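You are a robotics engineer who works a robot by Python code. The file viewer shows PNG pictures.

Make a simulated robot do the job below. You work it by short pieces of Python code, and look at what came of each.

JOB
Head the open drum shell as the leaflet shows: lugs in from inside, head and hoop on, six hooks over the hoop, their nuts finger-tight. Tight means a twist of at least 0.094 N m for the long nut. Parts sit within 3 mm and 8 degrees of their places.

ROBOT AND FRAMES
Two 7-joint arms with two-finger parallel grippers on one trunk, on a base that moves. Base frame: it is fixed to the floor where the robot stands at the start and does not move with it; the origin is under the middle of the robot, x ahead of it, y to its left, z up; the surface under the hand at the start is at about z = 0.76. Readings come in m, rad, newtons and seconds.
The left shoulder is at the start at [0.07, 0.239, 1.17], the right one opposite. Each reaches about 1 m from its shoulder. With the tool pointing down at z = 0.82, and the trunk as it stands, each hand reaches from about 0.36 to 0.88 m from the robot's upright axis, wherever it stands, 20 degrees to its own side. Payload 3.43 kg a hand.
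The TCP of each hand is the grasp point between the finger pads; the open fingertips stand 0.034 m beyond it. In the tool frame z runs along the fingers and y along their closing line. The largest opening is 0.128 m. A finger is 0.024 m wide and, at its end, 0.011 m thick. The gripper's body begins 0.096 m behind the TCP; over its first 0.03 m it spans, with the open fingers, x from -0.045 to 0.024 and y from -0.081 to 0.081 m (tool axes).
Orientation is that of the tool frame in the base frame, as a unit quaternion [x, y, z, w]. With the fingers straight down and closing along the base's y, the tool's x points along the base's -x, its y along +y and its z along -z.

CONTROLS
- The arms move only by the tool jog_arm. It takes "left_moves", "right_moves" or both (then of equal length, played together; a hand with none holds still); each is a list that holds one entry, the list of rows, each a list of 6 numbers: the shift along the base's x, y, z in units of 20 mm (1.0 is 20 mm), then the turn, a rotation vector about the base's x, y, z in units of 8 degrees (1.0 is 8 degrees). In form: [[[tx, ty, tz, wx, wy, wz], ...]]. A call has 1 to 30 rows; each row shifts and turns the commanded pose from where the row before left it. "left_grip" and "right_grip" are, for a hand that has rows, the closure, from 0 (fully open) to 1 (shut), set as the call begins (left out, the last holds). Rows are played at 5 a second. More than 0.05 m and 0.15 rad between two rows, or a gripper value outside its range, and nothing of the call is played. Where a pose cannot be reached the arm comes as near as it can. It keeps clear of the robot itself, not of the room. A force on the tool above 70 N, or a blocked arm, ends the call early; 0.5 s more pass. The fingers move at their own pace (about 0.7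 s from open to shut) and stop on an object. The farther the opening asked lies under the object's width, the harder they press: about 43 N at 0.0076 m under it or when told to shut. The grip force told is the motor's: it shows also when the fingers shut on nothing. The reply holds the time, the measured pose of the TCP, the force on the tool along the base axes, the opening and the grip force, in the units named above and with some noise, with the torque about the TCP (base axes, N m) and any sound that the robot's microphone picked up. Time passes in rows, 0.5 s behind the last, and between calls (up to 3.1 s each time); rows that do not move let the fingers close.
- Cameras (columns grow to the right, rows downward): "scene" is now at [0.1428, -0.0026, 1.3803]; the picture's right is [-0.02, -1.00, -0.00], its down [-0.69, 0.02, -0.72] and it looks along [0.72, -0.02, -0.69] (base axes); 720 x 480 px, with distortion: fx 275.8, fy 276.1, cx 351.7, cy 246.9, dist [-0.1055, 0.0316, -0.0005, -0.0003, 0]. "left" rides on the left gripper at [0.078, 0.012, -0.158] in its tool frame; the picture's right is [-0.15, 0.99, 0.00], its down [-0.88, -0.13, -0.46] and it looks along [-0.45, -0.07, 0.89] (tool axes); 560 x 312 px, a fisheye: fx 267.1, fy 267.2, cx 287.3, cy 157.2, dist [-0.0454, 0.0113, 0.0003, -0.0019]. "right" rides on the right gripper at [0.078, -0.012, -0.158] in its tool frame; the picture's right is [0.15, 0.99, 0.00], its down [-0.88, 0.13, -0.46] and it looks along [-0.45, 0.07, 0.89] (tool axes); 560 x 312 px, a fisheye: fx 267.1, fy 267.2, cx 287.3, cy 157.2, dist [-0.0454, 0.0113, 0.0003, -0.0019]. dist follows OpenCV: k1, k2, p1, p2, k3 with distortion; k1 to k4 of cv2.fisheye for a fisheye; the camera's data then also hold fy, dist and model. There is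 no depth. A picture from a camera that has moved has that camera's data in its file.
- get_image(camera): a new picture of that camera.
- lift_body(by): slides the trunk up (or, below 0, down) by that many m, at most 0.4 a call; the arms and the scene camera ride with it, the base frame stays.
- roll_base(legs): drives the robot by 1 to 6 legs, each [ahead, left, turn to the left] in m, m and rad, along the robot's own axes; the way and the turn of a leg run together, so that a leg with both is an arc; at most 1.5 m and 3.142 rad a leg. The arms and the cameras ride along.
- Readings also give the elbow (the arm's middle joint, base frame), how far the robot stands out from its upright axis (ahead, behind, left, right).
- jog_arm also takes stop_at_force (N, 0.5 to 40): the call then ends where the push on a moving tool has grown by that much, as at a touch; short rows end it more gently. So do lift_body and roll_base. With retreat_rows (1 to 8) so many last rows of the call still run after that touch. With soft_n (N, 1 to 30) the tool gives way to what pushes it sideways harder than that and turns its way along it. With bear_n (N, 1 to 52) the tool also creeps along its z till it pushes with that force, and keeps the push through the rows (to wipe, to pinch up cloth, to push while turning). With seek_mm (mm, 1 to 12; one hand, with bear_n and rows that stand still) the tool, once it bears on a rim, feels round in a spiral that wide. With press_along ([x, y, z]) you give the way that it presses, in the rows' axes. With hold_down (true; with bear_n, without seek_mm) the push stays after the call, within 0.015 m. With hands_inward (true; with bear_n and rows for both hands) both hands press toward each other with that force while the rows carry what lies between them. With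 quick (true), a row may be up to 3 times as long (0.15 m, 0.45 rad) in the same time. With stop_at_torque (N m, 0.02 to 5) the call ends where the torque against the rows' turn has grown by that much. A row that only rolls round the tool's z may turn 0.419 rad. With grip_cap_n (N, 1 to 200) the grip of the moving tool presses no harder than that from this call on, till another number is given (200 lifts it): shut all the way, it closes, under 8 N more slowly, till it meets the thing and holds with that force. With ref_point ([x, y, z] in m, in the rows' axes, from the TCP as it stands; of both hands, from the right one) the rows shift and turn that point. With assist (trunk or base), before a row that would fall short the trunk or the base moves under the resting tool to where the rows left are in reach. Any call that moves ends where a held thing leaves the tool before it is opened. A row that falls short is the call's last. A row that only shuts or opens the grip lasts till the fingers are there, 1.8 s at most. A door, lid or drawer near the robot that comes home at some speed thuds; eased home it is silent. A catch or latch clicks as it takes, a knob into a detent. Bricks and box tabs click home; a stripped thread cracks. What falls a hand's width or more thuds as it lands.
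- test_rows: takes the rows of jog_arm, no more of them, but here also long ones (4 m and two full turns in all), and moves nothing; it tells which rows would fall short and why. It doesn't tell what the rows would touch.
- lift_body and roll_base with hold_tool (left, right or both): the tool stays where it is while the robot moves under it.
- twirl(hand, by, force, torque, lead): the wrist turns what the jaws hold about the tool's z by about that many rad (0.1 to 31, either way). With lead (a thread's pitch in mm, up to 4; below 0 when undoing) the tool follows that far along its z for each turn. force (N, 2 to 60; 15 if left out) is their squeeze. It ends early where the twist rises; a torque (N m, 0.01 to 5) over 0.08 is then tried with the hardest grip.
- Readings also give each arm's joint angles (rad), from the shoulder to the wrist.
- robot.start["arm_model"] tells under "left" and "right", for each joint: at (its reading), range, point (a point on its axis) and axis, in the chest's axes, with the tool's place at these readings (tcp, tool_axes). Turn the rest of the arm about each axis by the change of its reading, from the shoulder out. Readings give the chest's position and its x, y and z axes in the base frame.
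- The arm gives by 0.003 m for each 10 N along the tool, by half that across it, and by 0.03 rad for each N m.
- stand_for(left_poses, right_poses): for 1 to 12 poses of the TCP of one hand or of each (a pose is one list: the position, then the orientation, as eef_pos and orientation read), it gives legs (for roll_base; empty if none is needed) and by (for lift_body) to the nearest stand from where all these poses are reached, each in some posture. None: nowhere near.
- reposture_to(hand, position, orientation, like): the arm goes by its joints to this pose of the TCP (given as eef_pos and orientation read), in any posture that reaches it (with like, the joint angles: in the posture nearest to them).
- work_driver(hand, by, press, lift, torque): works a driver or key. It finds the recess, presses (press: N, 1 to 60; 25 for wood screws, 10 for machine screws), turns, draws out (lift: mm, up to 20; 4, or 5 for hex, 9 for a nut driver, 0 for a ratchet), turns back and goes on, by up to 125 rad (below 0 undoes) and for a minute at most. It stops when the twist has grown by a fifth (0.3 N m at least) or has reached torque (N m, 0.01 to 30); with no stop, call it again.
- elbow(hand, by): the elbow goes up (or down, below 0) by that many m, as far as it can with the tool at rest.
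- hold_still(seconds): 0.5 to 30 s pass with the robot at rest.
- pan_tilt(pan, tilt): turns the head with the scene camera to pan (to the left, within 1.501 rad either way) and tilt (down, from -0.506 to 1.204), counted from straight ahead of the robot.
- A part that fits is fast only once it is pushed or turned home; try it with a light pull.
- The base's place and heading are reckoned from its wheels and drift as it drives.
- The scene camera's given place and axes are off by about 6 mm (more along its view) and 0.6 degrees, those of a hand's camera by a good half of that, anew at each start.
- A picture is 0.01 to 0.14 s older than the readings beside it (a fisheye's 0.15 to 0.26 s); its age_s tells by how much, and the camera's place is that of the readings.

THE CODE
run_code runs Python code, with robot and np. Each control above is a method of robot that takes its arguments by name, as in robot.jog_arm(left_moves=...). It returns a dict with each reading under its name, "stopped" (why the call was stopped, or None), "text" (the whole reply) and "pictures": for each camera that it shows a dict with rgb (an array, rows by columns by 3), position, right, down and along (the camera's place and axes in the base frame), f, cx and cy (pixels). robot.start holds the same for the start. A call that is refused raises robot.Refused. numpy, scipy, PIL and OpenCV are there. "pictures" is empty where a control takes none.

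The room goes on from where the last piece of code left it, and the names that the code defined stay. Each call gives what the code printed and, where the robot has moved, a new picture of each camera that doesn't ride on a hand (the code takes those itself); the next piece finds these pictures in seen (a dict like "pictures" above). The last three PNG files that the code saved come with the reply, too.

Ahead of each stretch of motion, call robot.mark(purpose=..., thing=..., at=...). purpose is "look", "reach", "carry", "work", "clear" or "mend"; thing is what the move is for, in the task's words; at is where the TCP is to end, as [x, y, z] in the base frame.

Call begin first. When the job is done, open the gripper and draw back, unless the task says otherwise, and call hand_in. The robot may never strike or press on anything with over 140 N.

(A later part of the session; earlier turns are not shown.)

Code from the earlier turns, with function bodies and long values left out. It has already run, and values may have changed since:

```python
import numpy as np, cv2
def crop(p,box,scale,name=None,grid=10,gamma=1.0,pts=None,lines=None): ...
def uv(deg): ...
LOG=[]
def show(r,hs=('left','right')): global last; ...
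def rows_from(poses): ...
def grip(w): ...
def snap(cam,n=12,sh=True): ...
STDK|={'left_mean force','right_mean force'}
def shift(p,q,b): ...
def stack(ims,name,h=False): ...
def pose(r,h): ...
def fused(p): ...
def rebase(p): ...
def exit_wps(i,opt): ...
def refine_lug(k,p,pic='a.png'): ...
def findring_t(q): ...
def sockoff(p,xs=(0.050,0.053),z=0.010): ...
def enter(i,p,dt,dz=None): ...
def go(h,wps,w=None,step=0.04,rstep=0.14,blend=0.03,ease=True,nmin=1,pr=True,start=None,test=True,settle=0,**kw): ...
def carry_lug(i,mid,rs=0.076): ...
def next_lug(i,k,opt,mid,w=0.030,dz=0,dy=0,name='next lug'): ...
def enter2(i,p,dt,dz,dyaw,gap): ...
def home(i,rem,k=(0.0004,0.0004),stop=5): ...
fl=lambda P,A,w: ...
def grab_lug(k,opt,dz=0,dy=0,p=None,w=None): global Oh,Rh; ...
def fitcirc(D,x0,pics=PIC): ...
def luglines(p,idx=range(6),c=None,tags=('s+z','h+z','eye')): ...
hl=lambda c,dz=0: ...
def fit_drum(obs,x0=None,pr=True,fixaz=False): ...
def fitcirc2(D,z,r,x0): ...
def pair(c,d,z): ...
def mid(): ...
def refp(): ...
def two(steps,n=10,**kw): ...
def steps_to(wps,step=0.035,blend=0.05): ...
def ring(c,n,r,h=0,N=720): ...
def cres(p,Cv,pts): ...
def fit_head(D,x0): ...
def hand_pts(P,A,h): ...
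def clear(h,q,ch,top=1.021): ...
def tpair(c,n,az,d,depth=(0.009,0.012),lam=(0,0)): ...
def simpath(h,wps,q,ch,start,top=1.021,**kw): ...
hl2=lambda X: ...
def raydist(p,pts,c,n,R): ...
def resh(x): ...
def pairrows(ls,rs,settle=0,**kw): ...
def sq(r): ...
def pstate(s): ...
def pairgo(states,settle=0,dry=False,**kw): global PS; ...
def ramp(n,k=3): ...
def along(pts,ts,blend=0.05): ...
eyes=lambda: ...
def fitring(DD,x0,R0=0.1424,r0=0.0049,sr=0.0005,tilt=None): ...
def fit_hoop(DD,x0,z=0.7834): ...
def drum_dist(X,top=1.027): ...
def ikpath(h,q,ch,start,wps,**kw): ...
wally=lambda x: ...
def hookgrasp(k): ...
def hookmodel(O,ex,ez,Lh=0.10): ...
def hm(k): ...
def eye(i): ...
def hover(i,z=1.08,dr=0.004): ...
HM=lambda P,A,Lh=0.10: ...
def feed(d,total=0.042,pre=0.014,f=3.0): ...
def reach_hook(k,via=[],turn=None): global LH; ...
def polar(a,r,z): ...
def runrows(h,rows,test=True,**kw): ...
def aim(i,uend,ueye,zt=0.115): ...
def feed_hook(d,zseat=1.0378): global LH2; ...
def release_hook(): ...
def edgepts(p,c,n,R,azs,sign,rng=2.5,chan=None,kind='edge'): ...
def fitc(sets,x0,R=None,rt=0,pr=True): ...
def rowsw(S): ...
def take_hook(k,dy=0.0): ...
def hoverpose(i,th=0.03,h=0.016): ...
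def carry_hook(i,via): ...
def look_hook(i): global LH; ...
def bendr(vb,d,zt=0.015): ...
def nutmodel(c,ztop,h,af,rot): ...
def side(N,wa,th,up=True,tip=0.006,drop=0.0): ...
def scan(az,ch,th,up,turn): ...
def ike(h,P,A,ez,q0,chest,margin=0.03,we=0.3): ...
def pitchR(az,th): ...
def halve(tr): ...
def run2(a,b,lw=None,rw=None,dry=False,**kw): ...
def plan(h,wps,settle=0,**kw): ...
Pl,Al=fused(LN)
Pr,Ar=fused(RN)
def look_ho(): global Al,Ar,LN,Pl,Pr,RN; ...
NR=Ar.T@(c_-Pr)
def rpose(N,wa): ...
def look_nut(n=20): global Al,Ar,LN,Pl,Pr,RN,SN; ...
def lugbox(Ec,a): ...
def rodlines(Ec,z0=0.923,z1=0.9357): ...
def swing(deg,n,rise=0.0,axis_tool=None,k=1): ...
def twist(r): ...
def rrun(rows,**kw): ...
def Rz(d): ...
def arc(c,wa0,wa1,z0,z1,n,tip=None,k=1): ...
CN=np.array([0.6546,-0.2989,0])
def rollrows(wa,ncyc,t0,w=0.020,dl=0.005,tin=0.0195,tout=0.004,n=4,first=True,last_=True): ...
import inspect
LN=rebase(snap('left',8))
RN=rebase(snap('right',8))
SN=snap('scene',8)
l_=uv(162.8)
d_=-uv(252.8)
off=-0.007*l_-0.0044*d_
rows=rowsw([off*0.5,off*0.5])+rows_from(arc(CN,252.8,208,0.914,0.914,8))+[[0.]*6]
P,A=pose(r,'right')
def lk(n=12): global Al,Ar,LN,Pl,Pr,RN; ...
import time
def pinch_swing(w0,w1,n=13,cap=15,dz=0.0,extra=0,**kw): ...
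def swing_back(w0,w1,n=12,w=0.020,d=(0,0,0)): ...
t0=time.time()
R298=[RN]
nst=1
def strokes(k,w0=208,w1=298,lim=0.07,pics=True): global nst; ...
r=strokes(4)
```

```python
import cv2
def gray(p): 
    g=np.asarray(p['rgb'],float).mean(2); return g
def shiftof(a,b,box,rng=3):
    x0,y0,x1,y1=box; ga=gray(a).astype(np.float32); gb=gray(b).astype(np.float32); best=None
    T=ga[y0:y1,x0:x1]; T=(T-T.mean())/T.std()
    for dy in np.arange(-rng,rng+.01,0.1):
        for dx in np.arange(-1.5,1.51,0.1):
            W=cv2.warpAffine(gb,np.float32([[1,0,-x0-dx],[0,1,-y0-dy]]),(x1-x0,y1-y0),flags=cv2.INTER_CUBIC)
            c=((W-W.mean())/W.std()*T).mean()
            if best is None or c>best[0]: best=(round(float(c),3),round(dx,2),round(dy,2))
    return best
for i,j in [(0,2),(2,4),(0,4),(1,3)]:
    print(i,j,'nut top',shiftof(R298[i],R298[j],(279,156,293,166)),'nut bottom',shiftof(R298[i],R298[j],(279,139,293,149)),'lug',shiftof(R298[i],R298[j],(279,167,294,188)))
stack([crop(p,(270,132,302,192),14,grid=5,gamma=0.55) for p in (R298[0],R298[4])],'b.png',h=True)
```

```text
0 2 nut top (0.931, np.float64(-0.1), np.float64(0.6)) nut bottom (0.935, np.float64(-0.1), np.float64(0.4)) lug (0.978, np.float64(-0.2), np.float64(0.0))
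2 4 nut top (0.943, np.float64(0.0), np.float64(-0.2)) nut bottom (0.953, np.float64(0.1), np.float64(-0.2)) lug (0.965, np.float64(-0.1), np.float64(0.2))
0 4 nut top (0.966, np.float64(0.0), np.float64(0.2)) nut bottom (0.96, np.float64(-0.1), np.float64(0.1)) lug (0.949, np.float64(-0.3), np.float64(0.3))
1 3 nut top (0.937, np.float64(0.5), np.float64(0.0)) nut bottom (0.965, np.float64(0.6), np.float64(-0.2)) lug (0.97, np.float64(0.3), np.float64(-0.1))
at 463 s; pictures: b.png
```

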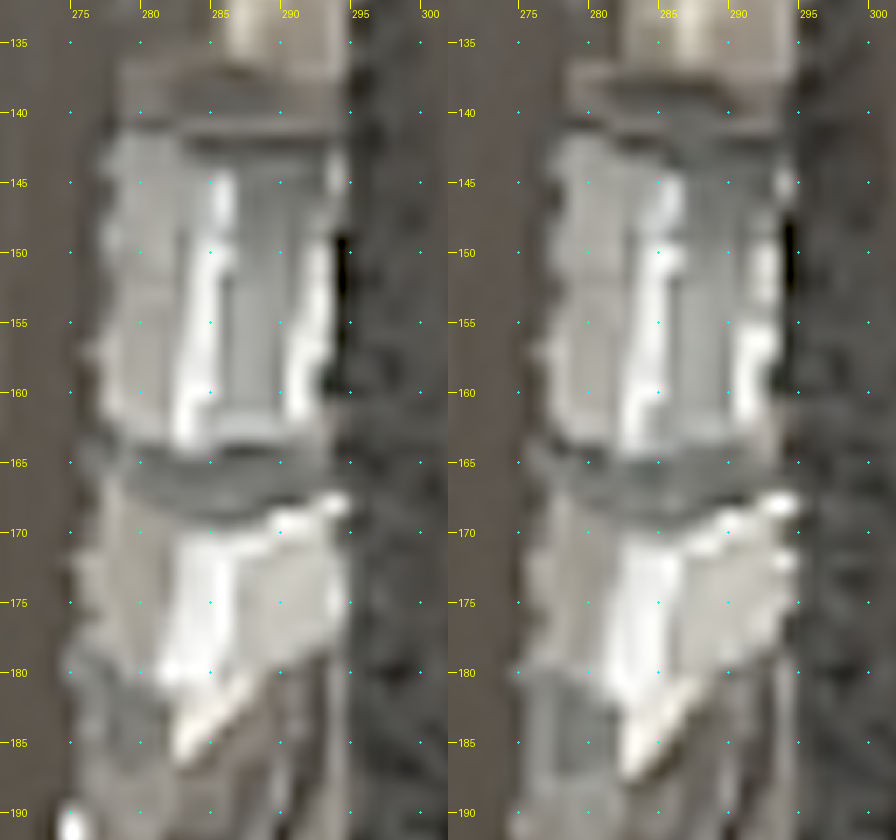

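```python
L1=LN
L2=rebase(snap('left',16)); R2=rebase(snap('right',24))
print('hook bend',shiftof(L1,L2,(274,146,286,162)),'lug',shiftof(L1,L2,(274,106,292,116)),'rod',shiftof(L1,L2,(277,114,288,128)),'finger',shiftof(L1,L2,(296,130,315,145)),'hoop L',shiftof(L1,L2,(200,175,230,200)))
print(fused(L1)[0],fused(L2)[0],last['left_gripper_width'])
Pr,Ar=fused(R2)
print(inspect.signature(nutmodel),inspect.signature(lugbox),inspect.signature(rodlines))
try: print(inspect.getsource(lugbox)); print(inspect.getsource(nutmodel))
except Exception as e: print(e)
stack([crop(L1,(255,95,310,185),7,grid=10,gamma=0.7),crop(L2,(255,95,310,185),7,grid=10,gamma=0.7),crop(R2,(262,125,310,225),7,grid=5,gamma=0.7)],'b.png',h=True)
```

```text
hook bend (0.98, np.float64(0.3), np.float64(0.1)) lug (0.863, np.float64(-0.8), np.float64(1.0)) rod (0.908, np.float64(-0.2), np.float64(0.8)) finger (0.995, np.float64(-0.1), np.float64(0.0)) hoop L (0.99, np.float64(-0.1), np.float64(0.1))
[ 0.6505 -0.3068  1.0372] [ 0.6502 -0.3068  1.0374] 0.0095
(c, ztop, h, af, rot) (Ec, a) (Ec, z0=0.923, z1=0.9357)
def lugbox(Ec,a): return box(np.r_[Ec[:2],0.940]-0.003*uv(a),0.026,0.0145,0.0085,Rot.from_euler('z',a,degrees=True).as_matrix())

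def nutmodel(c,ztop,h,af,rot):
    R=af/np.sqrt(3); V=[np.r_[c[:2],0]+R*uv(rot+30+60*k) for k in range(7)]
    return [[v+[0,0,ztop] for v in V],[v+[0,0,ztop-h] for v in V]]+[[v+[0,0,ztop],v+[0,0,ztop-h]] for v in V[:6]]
at 463 s; pictures: b.png
```

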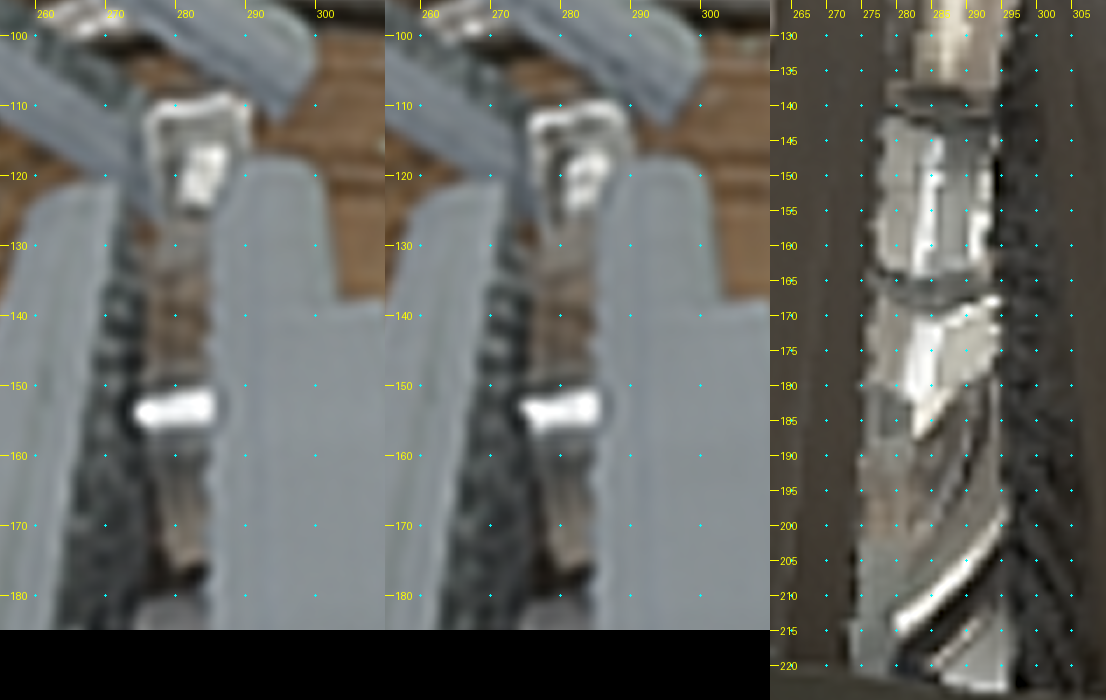

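```python
R208=[]
def strokes(k,w0=208,w1=298,lim=0.07,pics=True):
    global nst
    for i in range(k):
        r=swing_back(w1,w0)
        if r['stopped'] or np.linalg.norm(r['right_ft_force'])>6: print('odd'); return r
        if pics: R208.append(rebase(snap('right',8)))
        r=pinch_swing(w0,w1,extra=2); nst+=1
        if pics: R298.append(rebase(snap('right',8)))
        if r['stopped'] or abs(twist(r))>lim or np.linalg.norm(r['right_mean force'])>6: print('halt'); return r
    return r
def rrun(rows,**kw):
    global last
    r=robot.jog_arm(right_moves=[rows],**kw); LOG.append(r); last=r; P,A=pose(r,'right')
    print('t=%.1f wa %.1f nut %s w %.4f gf %.0f twist %.3f F %s leftF %s leftTz %.2f q6 %.2f'%(r['clock'],np.degrees(np.arctan2(-A[1,2],-A[0,2]))%360,P+A@NR,r['right_gripper_width'],r['right_gripper_force'],twist(r),r.get('right_mean force',r['right_ft_force']),r.get('left_mean force',r['left_ft_force']),r['left_ft_torque'][2],r['right_joint angles'][5]),r['stopped'] or '',{k:r[k] for k in r if k not in STDK and 'mean' not in k} or ''); return r
r=strokes(4)
stack([crop(p,(265,130,310,195),6,grid=5,gamma=0.7) for p in R298[-5:]],'b.png',h=True)
stack([crop(p,(262,130,307,195),6,grid=5,gamma=0.7) for p in R208[-5:]],'a.png',h=True)
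n=len(R298)-1
for i,j in [(0,n),(4,n)]:
    print(i,j,'nut top',shiftof(R298[i],R298[j],(279,156,293,166)),'nut bottom',shiftof(R298[i],R298[j],(279,139,293,149)),'lug',shiftof(R298[i],R298[j],(279,167,294,188)))
```

```text
t=466.7 wa 207.6 nut [ 0.6528 -0.2981  0.9377] w 0.0197 gf 0 twist 0.029 F [-0.5, -0.2, 0.6] leftF [0.0, -0.6, 0.1] leftTz -0.02 q6 -0.45  
t=470.4 wa 297.6 nut [ 0.6545 -0.3006  0.937 ] w 0.0143 gf 13 twist -0.045 F [0.44, -1.34, 0.09] leftF [0.89, 1.82, -0.87] leftTz 0.00 q6 1.56  
t=473.8 wa 207.8 nut [ 0.6523 -0.2995  0.9376] w 0.0203 gf 0 twist -0.006 F [0.2, -0.1, -0.3] leftF [0.6, 0.6, 0.3] leftTz 0.01 q6 -0.48  
t=477.8 wa 298.1 nut [ 0.6537 -0.2996  0.9364] w 0.0122 gf 12 twist -0.058 F [0.7, -2.03, 0.3] leftF [1.17, 1.39, -0.29] leftTz -0.02 q6 1.56  
t=481.2 wa 207.8 nut [ 0.6536 -0.2979  0.9367] w 0.0197 gf 0 twist -0.004 F [0.1, -0.7, 0.0] leftF [1.2, 0.4, -0.2] leftTz -0.02 q6 -0.45  
t=485.6 wa 297.9 nut [ 0.6545 -0.3     0.9361] w 0.0143 gf 13 twist -0.002 F [1.03, -1.24, -0.01] leftF [0.53, 1.19, -0.38] leftTz 0.01 q6 1.56  
t=489.0 wa 207.7 nut [ 0.651  -0.298   0.9379] w 0.0203 gf 0 twist 0.028 F [-0.3, -1.0, -0.1] leftF [0.3, 1.4, -0.3] leftTz -0.03 q6 -0.47  
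t=493.1 wa 297.8 nut [ 0.6533 -0.2988  0.9381] w 0.0125 gf 14 twist 0.029 F [0.46, -0.98, 0.08] leftF [0.98, 1.16, -1.08] leftTz -0.01 q6 1.56  
0 8 nut top (0.936, np.float64(-0.1), np.float64(1.4)) nut bottom (0.949, np.float64(-0.2), np.float64(1.4)) lug (0.952, np.float64(-0.2), np.float64(0.2))
4 8 nut top (0.943, np.float64(-0.1), np.float64(1.3)) nut bottom (0.967, np.float64(-0.1), np.float64(1.3)) lug (0.947, np.float64(0.1), np.float64(-0.1))
at 493 s; pictures: scene, b.png, a.png
```

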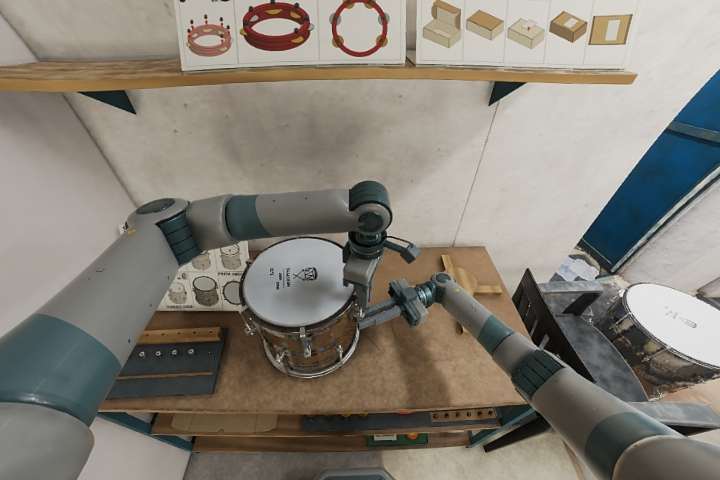

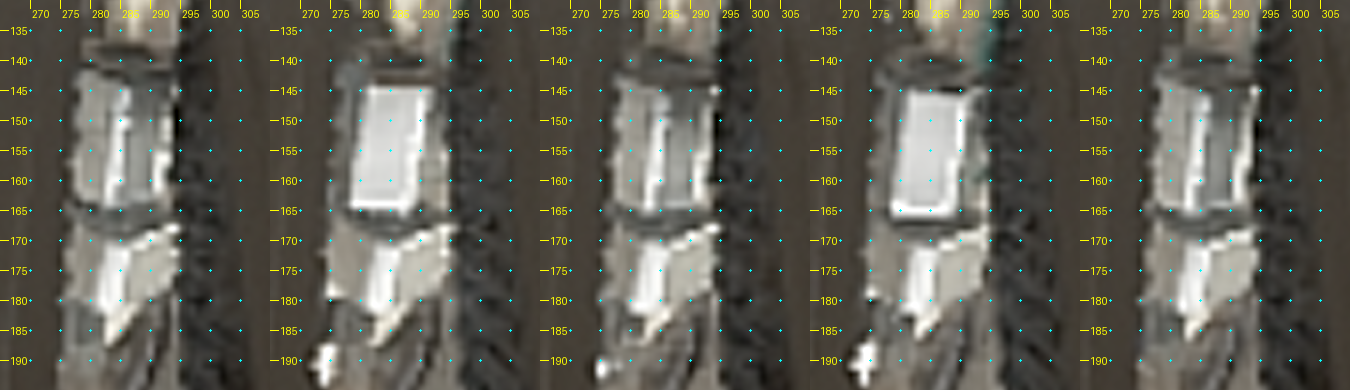

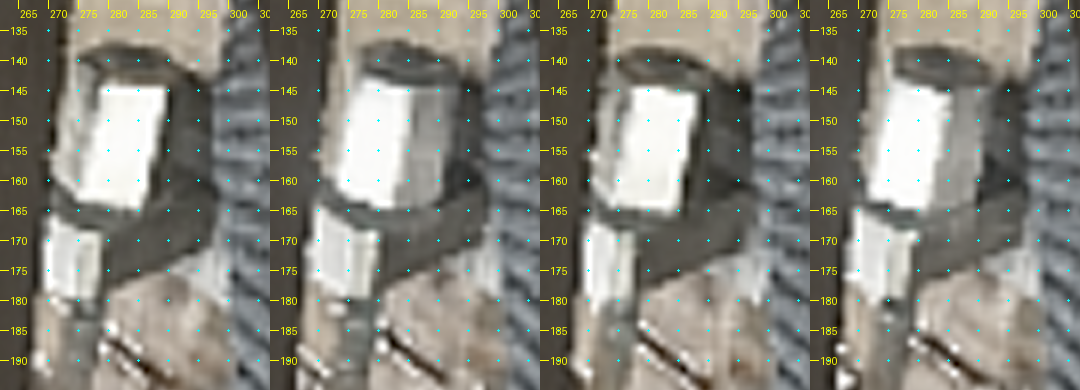

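```python
r=strokes(4,lim=0.075)
stack([crop(p,(265,130,310,195),6,grid=5,gamma=0.7) for p in R298[-5:]],'b.png',h=True)
stack([crop(p,(262,130,307,195),6,grid=5,gamma=0.7) for p in R208[-5:]],'a.png',h=True)
n=len(R298)-1; print(nst)
for i,j in [(n-4,n)]:
    print(i,j,'nut top',shiftof(R298[i],R298[j],(279,156,293,166)),'nut bottom',shiftof(R298[i],R298[j],(279,139,293,149)),'lug',shiftof(R298[i],R298[j],(279,169,294,188)))
```

```text
t=496.6 wa 207.7 nut [ 0.6496 -0.2983  0.9367] w 0.0194 gf 0 twist -0.043 F [-0.4, 0.4, 0.4] leftF [-0.4, 0.0, -0.2] leftTz -0.02 q6 -0.46  
t=500.6 wa 297.8 nut [ 0.6545 -0.2985  0.9369] w 0.0139 gf 13 twist -0.015 F [0.46, -1.38, 0.3] leftF [0.84, 1.31, -0.75] leftTz 0.01 q6 1.55  
t=503.9 wa 208.0 nut [ 0.6502 -0.2991  0.9357] w 0.0202 gf 0 twist 0.027 F [-0.9, -0.3, -0.3] leftF [-0.2, 0.7, -0.1] leftTz 0.00 q6 -0.47  
t=507.9 wa 298.1 nut [ 0.6549 -0.2983  0.9368] w 0.0127 gf 12 twist -0.037 F [2.94, -1.75, -0.22] leftF [0.31, 0.91, -0.28] leftTz -0.01 q6 1.56  
t=511.4 wa 207.9 nut [ 0.6529 -0.2985  0.9373] w 0.0196 gf 0 twist -0.006 F [0.3, 0.9, 0.3] leftF [0.0, 1.2, -0.5] leftTz 0.03 q6 -0.44  
t=515.1 wa 298.0 nut [ 0.6539 -0.2985  0.9366] w 0.0141 gf 13 twist 0.033 F [1.06, -0.9, 0.45] leftF [-0.31, 0.71, -0.6] leftTz 0.03 q6 1.55  
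t=518.6 wa 207.7 nut [ 0.6518 -0.2983  0.9363] w 0.0201 gf 0 twist -0.011 F [-0.4, 0.3, 0.3] leftF [0.6, 0.9, -0.6] leftTz 0.01 q6 -0.46  
t=522.8 wa 297.9 nut [ 0.6554 -0.2997  0.9367] w 0.0125 gf 14 twist -0.027 F [3.34, -0.8, 0.24] leftF [0.16, -0.09, 0.03] leftTz 0.04 q6 1.56  
13
8 12 nut top (0.875, np.float64(-0.2), np.float64(0.7)) nut bottom (0.925, np.float64(-0.4), np.float64(0.8)) lug (0.857, np.float64(0.0), np.float64(0.4))
at 523 s; pictures: scene, b.png, a.png
```

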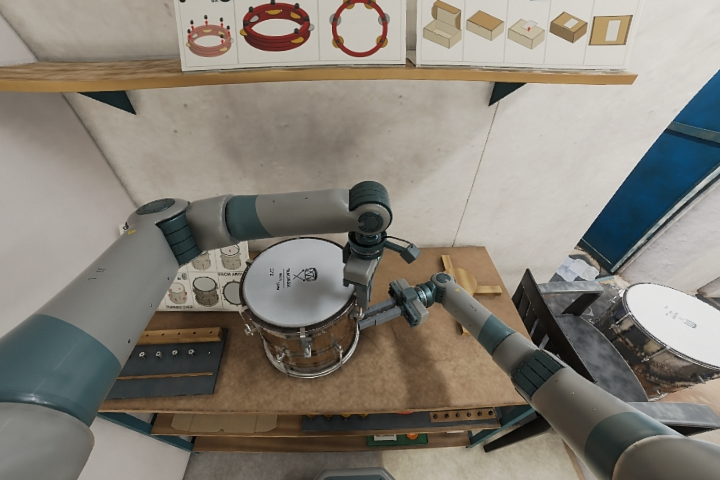

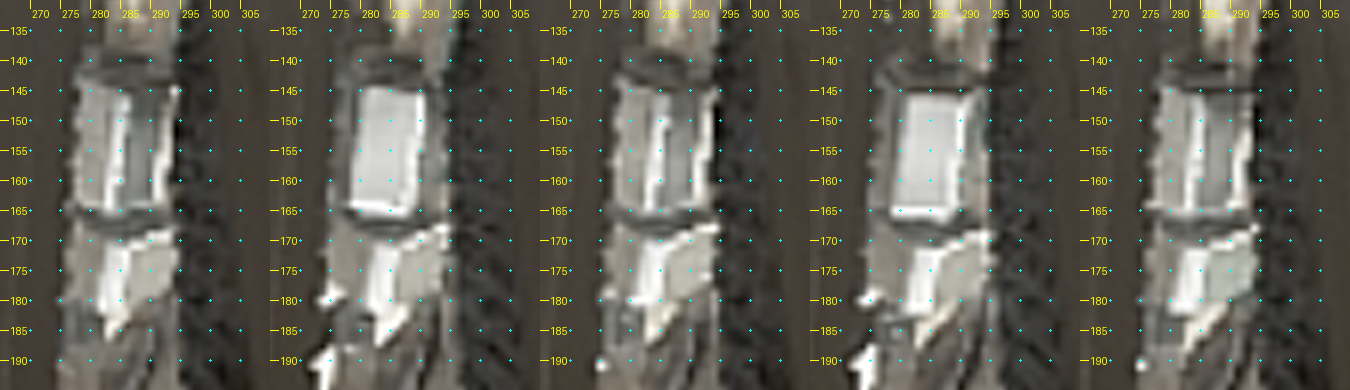

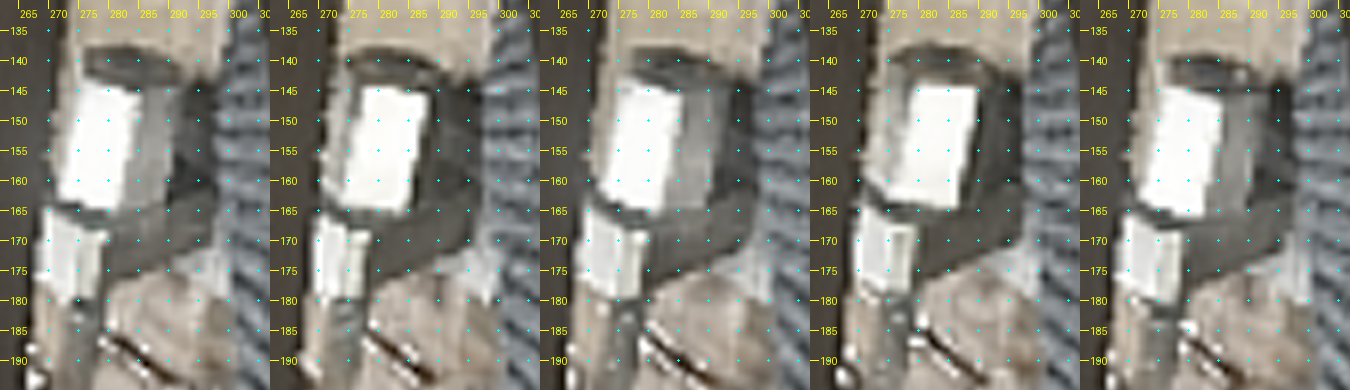

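```python
def showstr():
    stack([crop(p,(265,130,310,195),6,grid=5,gamma=0.7) for p in R298[-5:]],'b.png',h=True)
    stack([crop(p,(262,130,307,195),6,grid=5,gamma=0.7) for p in R208[-5:]],'a.png',h=True)
    n=len(R298)-1; print('strokes',nst)
    if n>=4:
        i,j=n-4,n; print(i,j,'nut top',shiftof(R298[i],R298[j],(279,156,293,166)),'nut bottom',shiftof(R298[i],R298[j],(279,139,293,149)),'lug',shiftof(R298[i],R298[j],(279,170,294,188)))
r=strokes(4,lim=0.075); showstr()
```

```text
t=526.2 wa 207.9 nut [ 0.652  -0.2973  0.936 ] w 0.0196 gf 0 twist 0.009 F [-0.6, -0.7, -0.3] leftF [-0.3, -0.6, -0.1] leftTz 0.00 q6 -0.45  
t=530.0 wa 297.8 nut [ 0.6564 -0.2991  0.9372] w 0.0126 gf 13 twist -0.027 F [3.87, -0.97, 0.14] leftF [0.46, 0.32, 0.27] leftTz 0.01 q6 1.56  
t=533.6 wa 207.8 nut [ 0.6512 -0.2982  0.9368] w 0.0198 gf 0 twist -0.007 F [0.5, 0.1, 0.0] leftF [0.0, 0.6, 0.3] leftTz 0.02 q6 -0.47  
t=537.6 wa 297.8 nut [ 0.6561 -0.3003  0.9369] w 0.0130 gf 14 twist -0.056 F [6.1, -0.71, -0.24] leftF [-0.14, 0.33, 0.28] leftTz -0.01 q6 1.55  
halt
strokes 15
10 14 nut top (0.934, np.float64(-0.1), np.float64(-0.8)) nut bottom (0.867, np.float64(-0.1), np.float64(-0.4)) lug (0.885, np.float64(0.0), np.float64(0.3))
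at 538 s; pictures: scene, b.png, a.png
```

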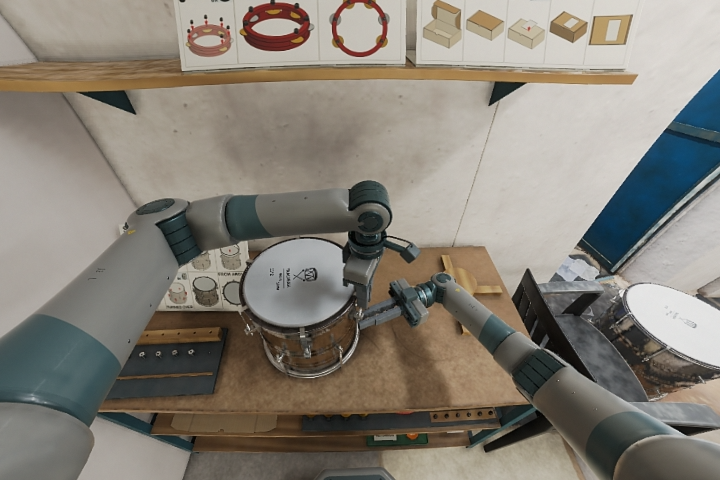

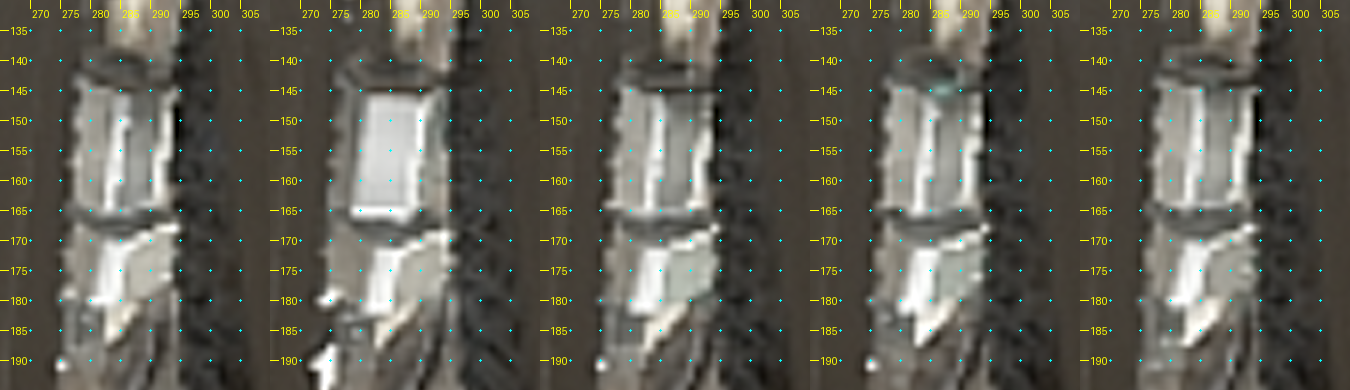

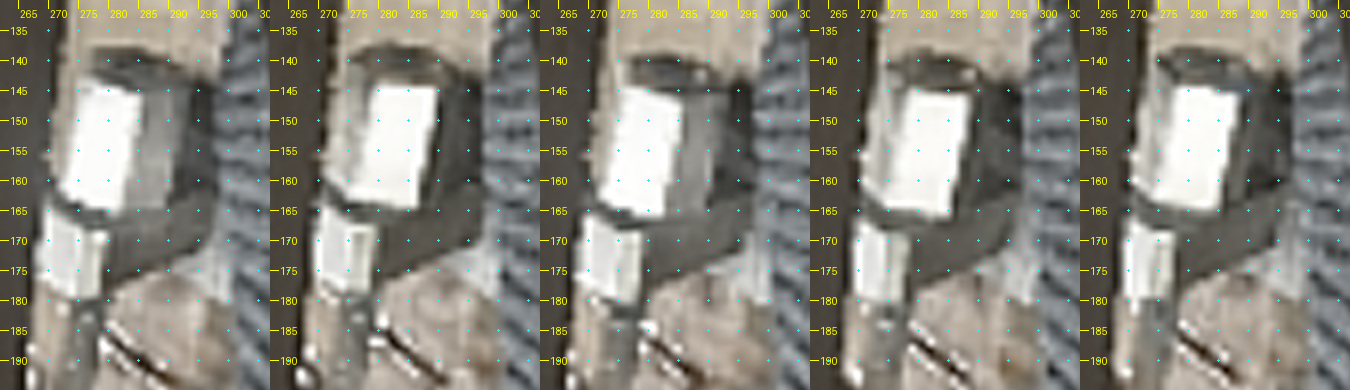

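```python
g=robot.get_image(camera='right'); print({k:(v if k!='pictures' else None) for k,v in g.items()})
print(last['text'])
```

```text
{'stopped': None, 'text': 'taken', 'taken': '', 'pictures': None}
clock: 537.6
left_eef_pos: [0.6503, -0.3069, 1.0359]
left_orientation: [-0.594, 0.805, 0.003, 0.001]
left_ft_force: [-0.9, 0.3, 0.3]
left_mean force: [-0.14, 0.33, 0.28]
left_ft_torque: [0.08, 0.22, -0.01]
left_gripper_width: 0.0096
left_gripper_force: 21.0
left_joint angles: [1.372, 0.218, -1.494, 1.824, 1.386, -1.656, 2.761]
left_elbow: [0.5859, 0.0242, 1.2537]
right_eef_pos: [0.6665, -0.3205, 0.9142]
right_orientation: [-0.605, 0.363, 0.606, 0.368]
right_ft_force: [6.5, -1.1, 0.5]
right_mean force: [6.1, -0.71, -0.24]
right_ft_torque: [0.0, -0.02, -0.18]
right_gripper_width: 0.013
right_gripper_force: 13.9
right_joint angles: [0.572, 0.382, -0.747, 1.093, -0.909, 1.55, 1.365]
right_elbow: [0.4801, -0.6702, 1.0082]
right joints allow a turn about the tool's z of: [1.745, -4.363]
trunk travel left (down, up): [-0.816, 0.124]
robot x, y, heading: [0.1329, -0.3236, 0.101]
stands out: [0.678, 0.299, 0.357, 0.466]
chest position: [0.1377, -0.3246, 1.3357]
chest axes: [[0.9949, 0.1006, -0.0051], [-0.1006, 0.9949, 0.0008], [0.0051, -0.0003, 1.0]]
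head pan, tilt: [-0.021, 0.761]
stops so far: 1, the hardest at 75 N
at 538 s; pictures: none, as the robot has not moved
```

```python
r=swing_back(298,238,n=8,d=(0.0008,0.0006,0))
def tighten(deg=60,n=12,cap=30,tq=0.13,first=True,extra=0):
    P,A=pose(last,'right')
    rows=([[0.]*6] if first else [])+[[0,0,0,0,0,float(deg/n/8)]]*n+[[0.]*6]*extra
    kw=dict(right_grip=1.0,grip_cap_n=cap) if first else {}
    return rrun(rows,ref_point=[float(v) for v in A[:,2]*0.0244],stop_at_torque=tq,**kw)
r=tighten()
print(r['text'])
R298.append(rebase(snap('right',8))); lk()
```

```text
t=541.2 wa 237.7 nut [ 0.6522 -0.2985  0.9366] w 0.0195 gf 0 twist 0.028 F [1.6, -0.4, -0.2] leftF [-0.6, -0.3, 0.1] leftTz -0.01 q6 0.26  
t=544.7 wa 297.8 nut [ 0.6547 -0.2986  0.9372] w 0.0122 gf 27 twist 0.004 F [1.3, -1.3, 2.0] leftF [-0.4, 0.9, -0.1] leftTz -0.03 q6 1.54  
clock: 544.7
left_eef_pos: [0.6504, -0.3066, 1.036]
left_orientation: [-0.594, 0.805, 0.004, 0.004]
left_ft_force: [-0.4, 0.9, -0.1]
left_ft_torque: [0.08, 0.19, -0.03]
left_gripper_width: 0.0096
left_gripper_force: 21.2
left_joint angles: [1.374, 0.216, -1.496, 1.824, 1.384, -1.658, 2.761]
left_elbow: [0.5837, 0.0218, 1.2555]
right_eef_pos: [0.6651, -0.3188, 0.9145]
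right_orientation: [-0.605, 0.363, 0.606, 0.368]
right_ft_force: [1.3, -1.3, 2.0]
right_ft_torque: [0.13, -0.07, -0.01]
right_gripper_width: 0.0122
right_gripper_force: 27.4
right_joint angles: [0.581, 0.389, -0.773, 1.094, -0.888, 1.536, 1.356]
right_elbow: [0.4822, -0.6704, 1.0128]
right joints allow a turn about the tool's z of: [2.443, -4.363]
trunk travel left (down, up): [-0.817, 0.123]
robot x, y, heading: [0.1329, -0.3236, 0.101]
stands out: [0.678, 0.299, 0.356, 0.468]
chest position: [0.1366, -0.3237, 1.337]
chest axes: [[0.9949, 0.1004, -0.0046], [-0.1004, 0.9949, 0.0005], [0.0046, 0.0, 1.0]]
head pan, tilt: [-0.021, 0.761]
stops so far: 1, the hardest at 75 N
at 545 s; pictures: scene, b.png
```

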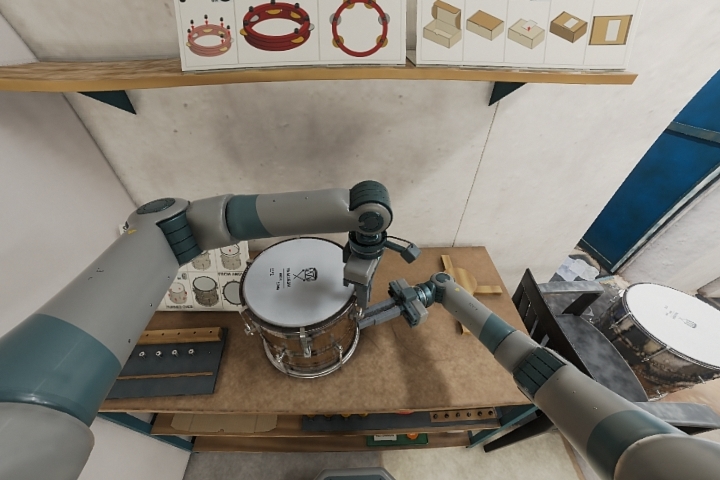

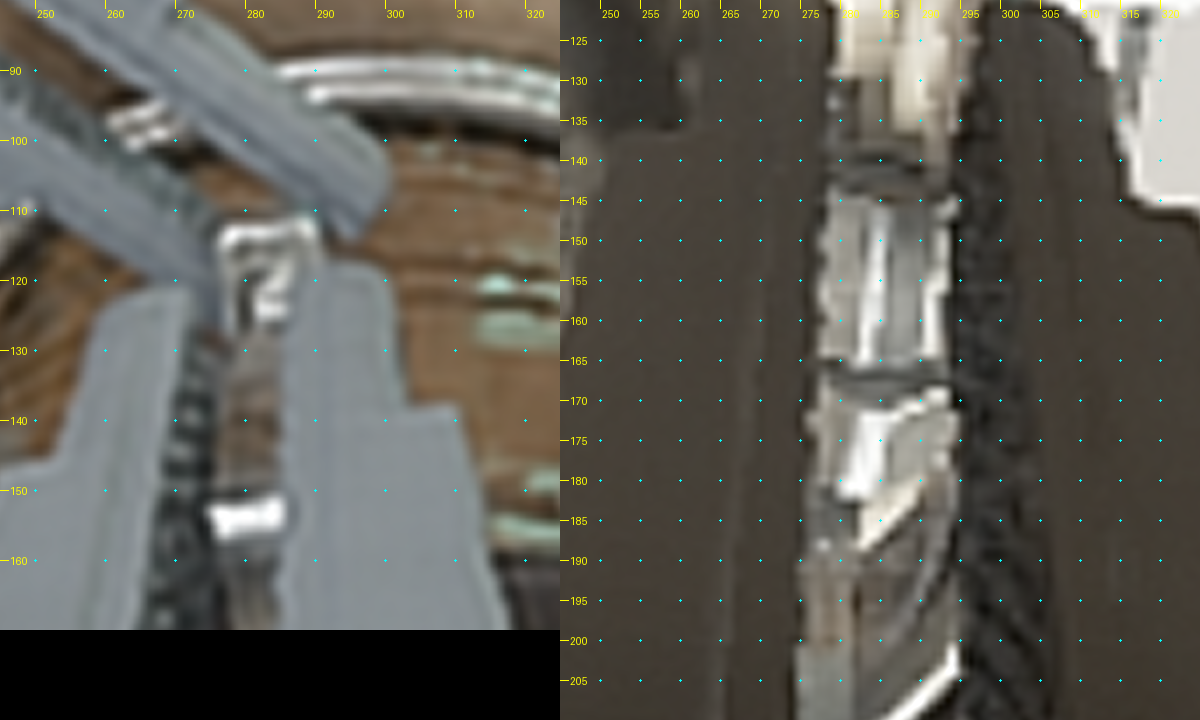

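```python
S2=snap('scene',8)
print('drum',shiftof(SN,S2,(270,255,330,300)),shiftof(SN,S2,(270,340,345,378)),'table',shiftof(SN,S2,(130,325,230,395)))
print('lug',shiftof(L1,LN,(274,106,292,116)),'hoop L',shiftof(L1,LN,(200,175,230,200)),'hoop R',shiftof(L1,LN,(340,160,400,200)),'hook',shiftof(L1,LN,(274,146,286,162)),'bottom hoop',shiftof(L1,LN,(300,85,330,100)))
def refp(): return [float(v) for v in pose(last,'right')[1][:,2]*0.0244]
def turnrows(deg,n): return [[0,0,0,0,0,float(deg*s/8)] for s in np.diff(np.r_[0,ramp(n,1)])]
def wa_now(): A=pose(last,'right')[1]; return np.degrees(np.arctan2(-A[1,2],-A[0,2]))%360
def back(deg,n=12,w=0.020,d=(0,0,0)):
    rows=turnrows(-deg,n)
    for x in rows: x[:3]=[float(v)/0.02/len(rows) for v in d]
    return rrun([[0.]*6]+rows,right_grip=grip(w),ref_point=refp())
def fwd(deg,n=13,cap=28,tq=0.13,extra=2):
    return rrun([[0.]*6]+turnrows(deg,n)+[[0.]*6]*extra,right_grip=1.0,grip_cap_n=cap,ref_point=refp(),stop_at_torque=tq)
for i in range(3):
    r=back(90); R208.append(rebase(snap('right',8)))
    r=fwd(90); nst+=1; R298.append(rebase(snap('right',8)))
    if r['stopped'] or abs(twist(r))>0.075: break
showstr()
```

```text
drum (0.903, np.float64(0.1), np.float64(0.3)) (0.812, np.float64(-0.1), np.float64(0.4)) table (0.95, np.float64(-0.2), np.float64(0.1))
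lug (0.888, np.float64(0.0), np.float64(2.6)) hoop L (0.955, np.float64(-0.7), np.float64(0.7)) hoop R (0.994, np.float64(-0.4), np.float64(-0.2)) hook (0.97, np.float64(0.4), np.float64(0.3)) bottom hoop (0.967, np.float64(-1.5), np.float64(0.2))
t=548.2 wa 207.9 nut [ 0.6526 -0.2976  0.9365] w 0.0202 gf 0 twist -0.037 F [-0.7, -0.5, 0.1] leftF [-1.0, 0.3, -0.3] leftTz 0.04 q6 -0.42  
t=552.2 wa 297.8 nut [ 0.6553 -0.2992  0.9375] w 0.0140 gf 24 twist -0.018 F [-0.89, 0.07, 0.06] leftF [0.14, 0.43, -0.28] leftTz -0.01 q6 1.56  
t=555.6 wa 208.1 nut [ 0.6536 -0.2961  0.9378] w 0.0199 gf 0 twist 0.009 F [0.8, 0.0, -0.2] leftF [-0.1, 0.9, 0.7] leftTz 0.01 q6 -0.46  
t=559.4 wa 297.6 nut [ 0.6558 -0.2972  0.9362] w 0.0121 gf 23 twist -0.023 F [0.73, -1.69, 0.32] leftF [-0.56, 1.53, 0.26] leftTz 0.04 q6 1.57  
t=562.9 wa 208.0 nut [ 0.6527 -0.2975  0.9368] w 0.0203 gf 0 twist -0.019 F [-1.3, -1.2, 0.5] leftF [1.0, 0.9, 0.2] leftTz -0.04 q6 -0.47  
t=567.1 wa 298.0 nut [ 0.6546 -0.2981  0.9375] w 0.0122 gf 24 twist -0.018 F [1.29, -1.39, 1.37] leftF [-0.79, 1.41, -0.21] leftTz 0.04 q6 1.57  
strokes 18
14 18 nut top (0.952, np.float64(0.0), np.float64(2.6)) nut bottom (0.915, np.float64(0.2), np.float64(2.7)) lug (0.727, np.float64(0.0), np.float64(2.5))
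at 567 s; pictures: scene, b.png, a.png
```

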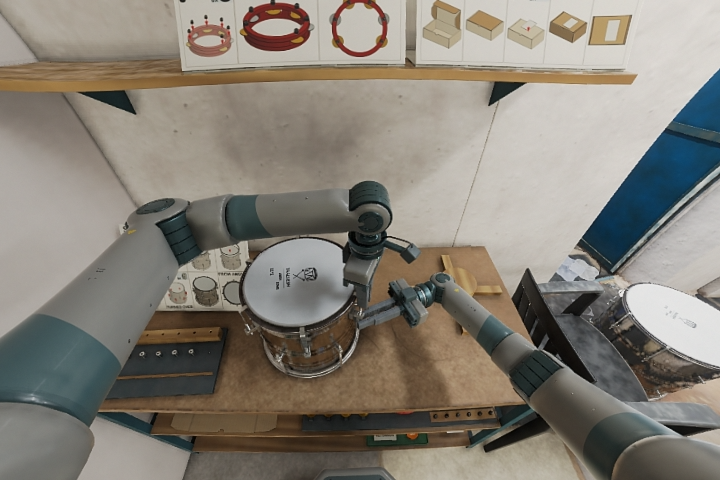

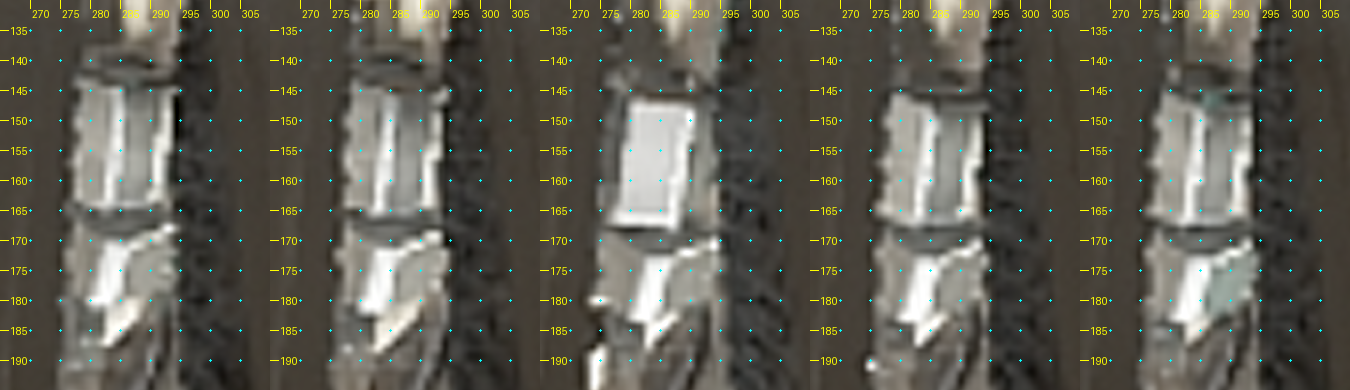

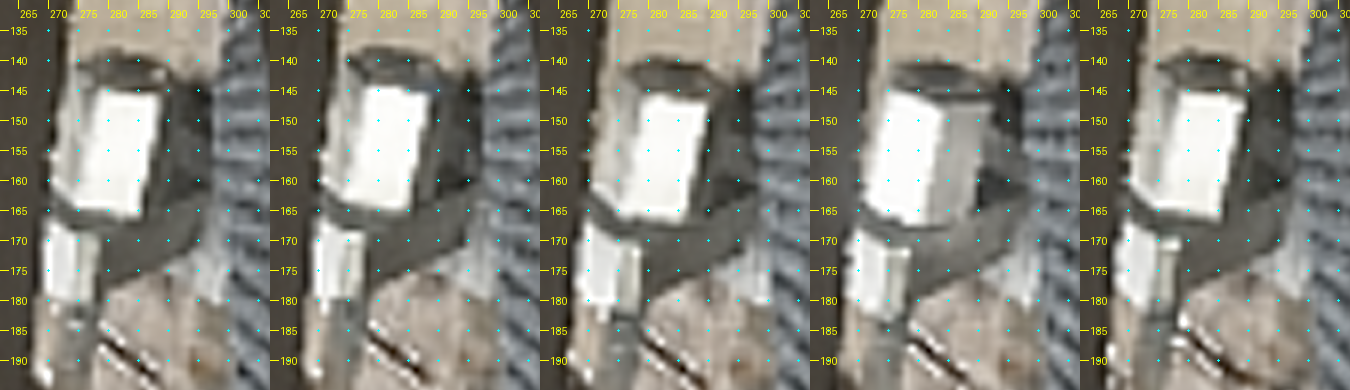

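```python
L3=rebase(snap('left',24)); R3=rebase(snap('right',24))
print('lug',shiftof(L1,L3,(274,106,292,116),rng=5),'hoop L',shiftof(L1,L3,(200,175,230,200)),'hoop R',shiftof(L1,L3,(340,160,400,200)),'hook',shiftof(L1,L3,(274,146,286,162)),'bottom hoop',shiftof(L1,L3,(300,85,330,100)))
stack([crop(L1,(255,85,310,185),7,grid=10,gamma=0.7),crop(L3,(255,85,310,185),7,grid=10,gamma=0.7),crop(R3,(262,125,310,225),7,grid=5,gamma=0.7)],'b.png',h=True)
stack([crop(R208[0],(240,120,330,220),7,grid=10,gamma=0.55),crop(R208[-1],(240,120,330,220),7,grid=10,gamma=0.55)],'a.png',h=True)
```

```text
lug (0.917, np.float64(0.3), np.float64(2.5)) hoop L (0.966, np.float64(-1.2), np.float64(1.3)) hoop R (0.989, np.float64(-0.9), np.float64(0.6)) hook (0.964, np.float64(0.5), np.float64(0.5)) bottom hoop (0.979, np.float64(0.2), np.float64(1.1))
at 567 s; pictures: b.png, a.png
```

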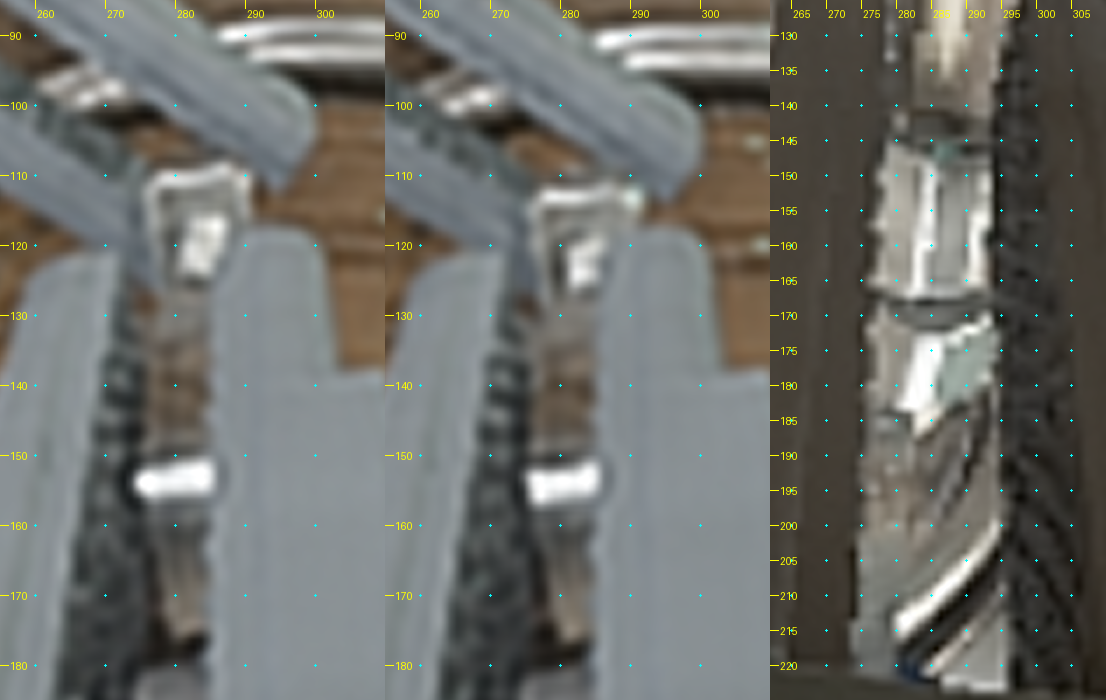

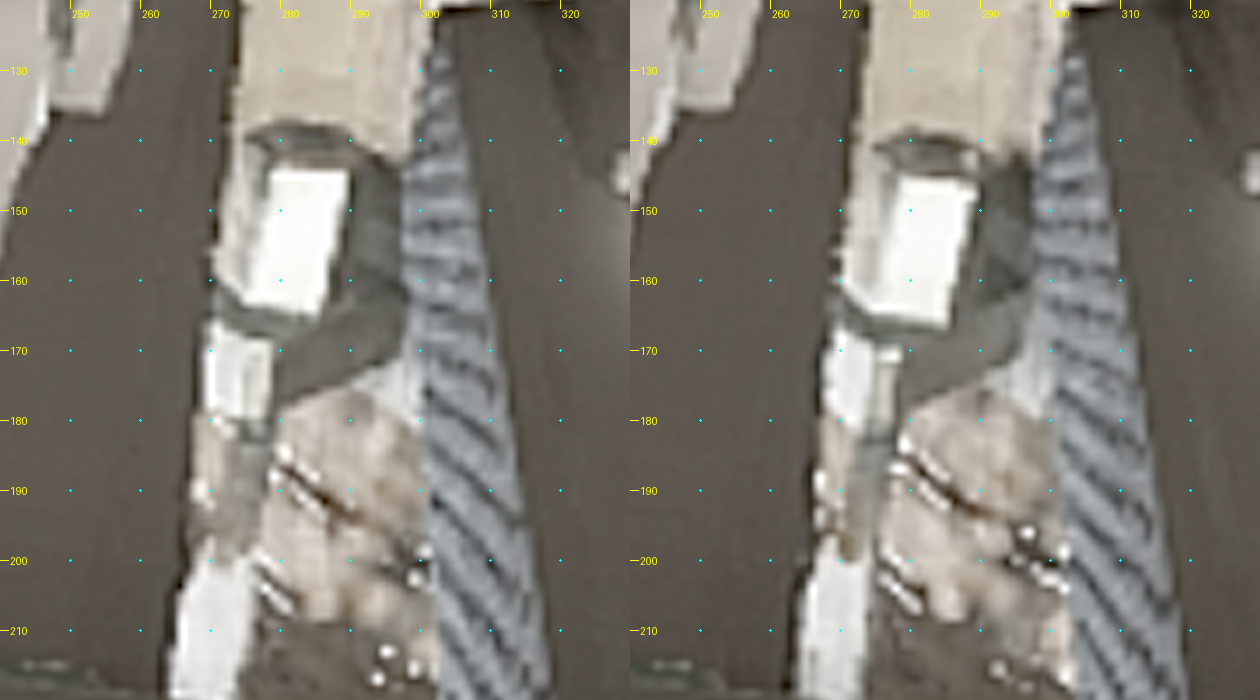

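```python
for i in range(4):
    r=back(90,d=0.0008*uv(252.8) if i==0 else (0,0,0)); R208.append(rebase(snap('right',8)))
    r=fwd(90); nst+=1; R298.append(rebase(snap('right',8)))
    if r['stopped'] or abs(twist(r))>0.075: break
showstr()
L3=rebase(snap('left',16))
print('lug',shiftof(L1,L3,(274,106,292,116),rng=5),'hoop L',shiftof(L1,L3,(200,175,230,200)),'hoop R',shiftof(L1,L3,(340,160,400,200)),'hook',shiftof(L1,L3,(274,146,286,162)),'bottom hoop',shiftof(L1,L3,(300,85,330,100)))
```

```text
t=570.5 wa 208.0 nut [ 0.6532 -0.2983  0.9385] w 0.0205 gf 0 twist -0.054 F [0.4, 0.4, 0.0] leftF [-0.5, 0.5, 0.0] leftTz 0.03 q6 -0.48  
t=574.0 wa 298.3 nut [ 0.6552 -0.3009  0.9366] w 0.0123 gf 24 twist -0.062 F [0.76, -2.46, 1.32] leftF [-1.05, 1.61, -0.61] leftTz 0.04 q6 1.57  
t=577.5 wa 208.1 nut [ 0.652  -0.2995  0.938 ] w 0.0202 gf 0 twist 0.027 F [0.9, -0.3, 0.6] leftF [0.0, 0.3, -0.7] leftTz 0.02 q6 -0.47  
t=581.1 wa 297.9 nut [ 0.6559 -0.2992  0.9384] w 0.0122 gf 25 twist -0.074 F [1.21, 1.77, 2.9] leftF [-0.17, -0.67, -0.4] leftTz 0.05 q6 1.56  
t=584.9 wa 208.4 nut [ 0.6513 -0.2973  0.9375] w 0.0203 gf 0 twist 0.004 F [-0.1, -0.7, 0.1] leftF [0.0, 0.5, 0.3] leftTz -0.02 q6 -0.45  
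t=589.9 wa 298.1 nut [ 0.6561 -0.2993  0.9374] w 0.0122 gf 25 twist -0.032 F [2.38, -1.2, 0.82] leftF [-0.45, 0.49, -0.65] leftTz 0.04 q6 1.58 stopped in row 16 (right hand): the torque grew by the amount asked; the commanded pose is now the measured one {'stopped in row 16 (right hand)': 'the torque grew by the amount asked; the commanded pose is now the measured one'}
strokes 21
17 21 nut top (0.927, np.float64(0.1), np.float64(0.5)) nut bottom (0.877, np.float64(0.2), np.float64(0.0)) lug (0.834, np.float64(0.8), np.float64(-1.2))
lug (0.814, np.float64(0.4), np.float64(2.0)) hoop L (0.959, np.float64(-1.1), np.float64(1.1)) hoop R (0.986, np.float64(-0.5), np.float64(0.8)) hook (0.963, np.float64(0.6), np.float64(0.5)) bottom hoop (0.978, np.float64(0.3), np.float64(1.0))
at 590 s; pictures: scene, b.png, a.png
```

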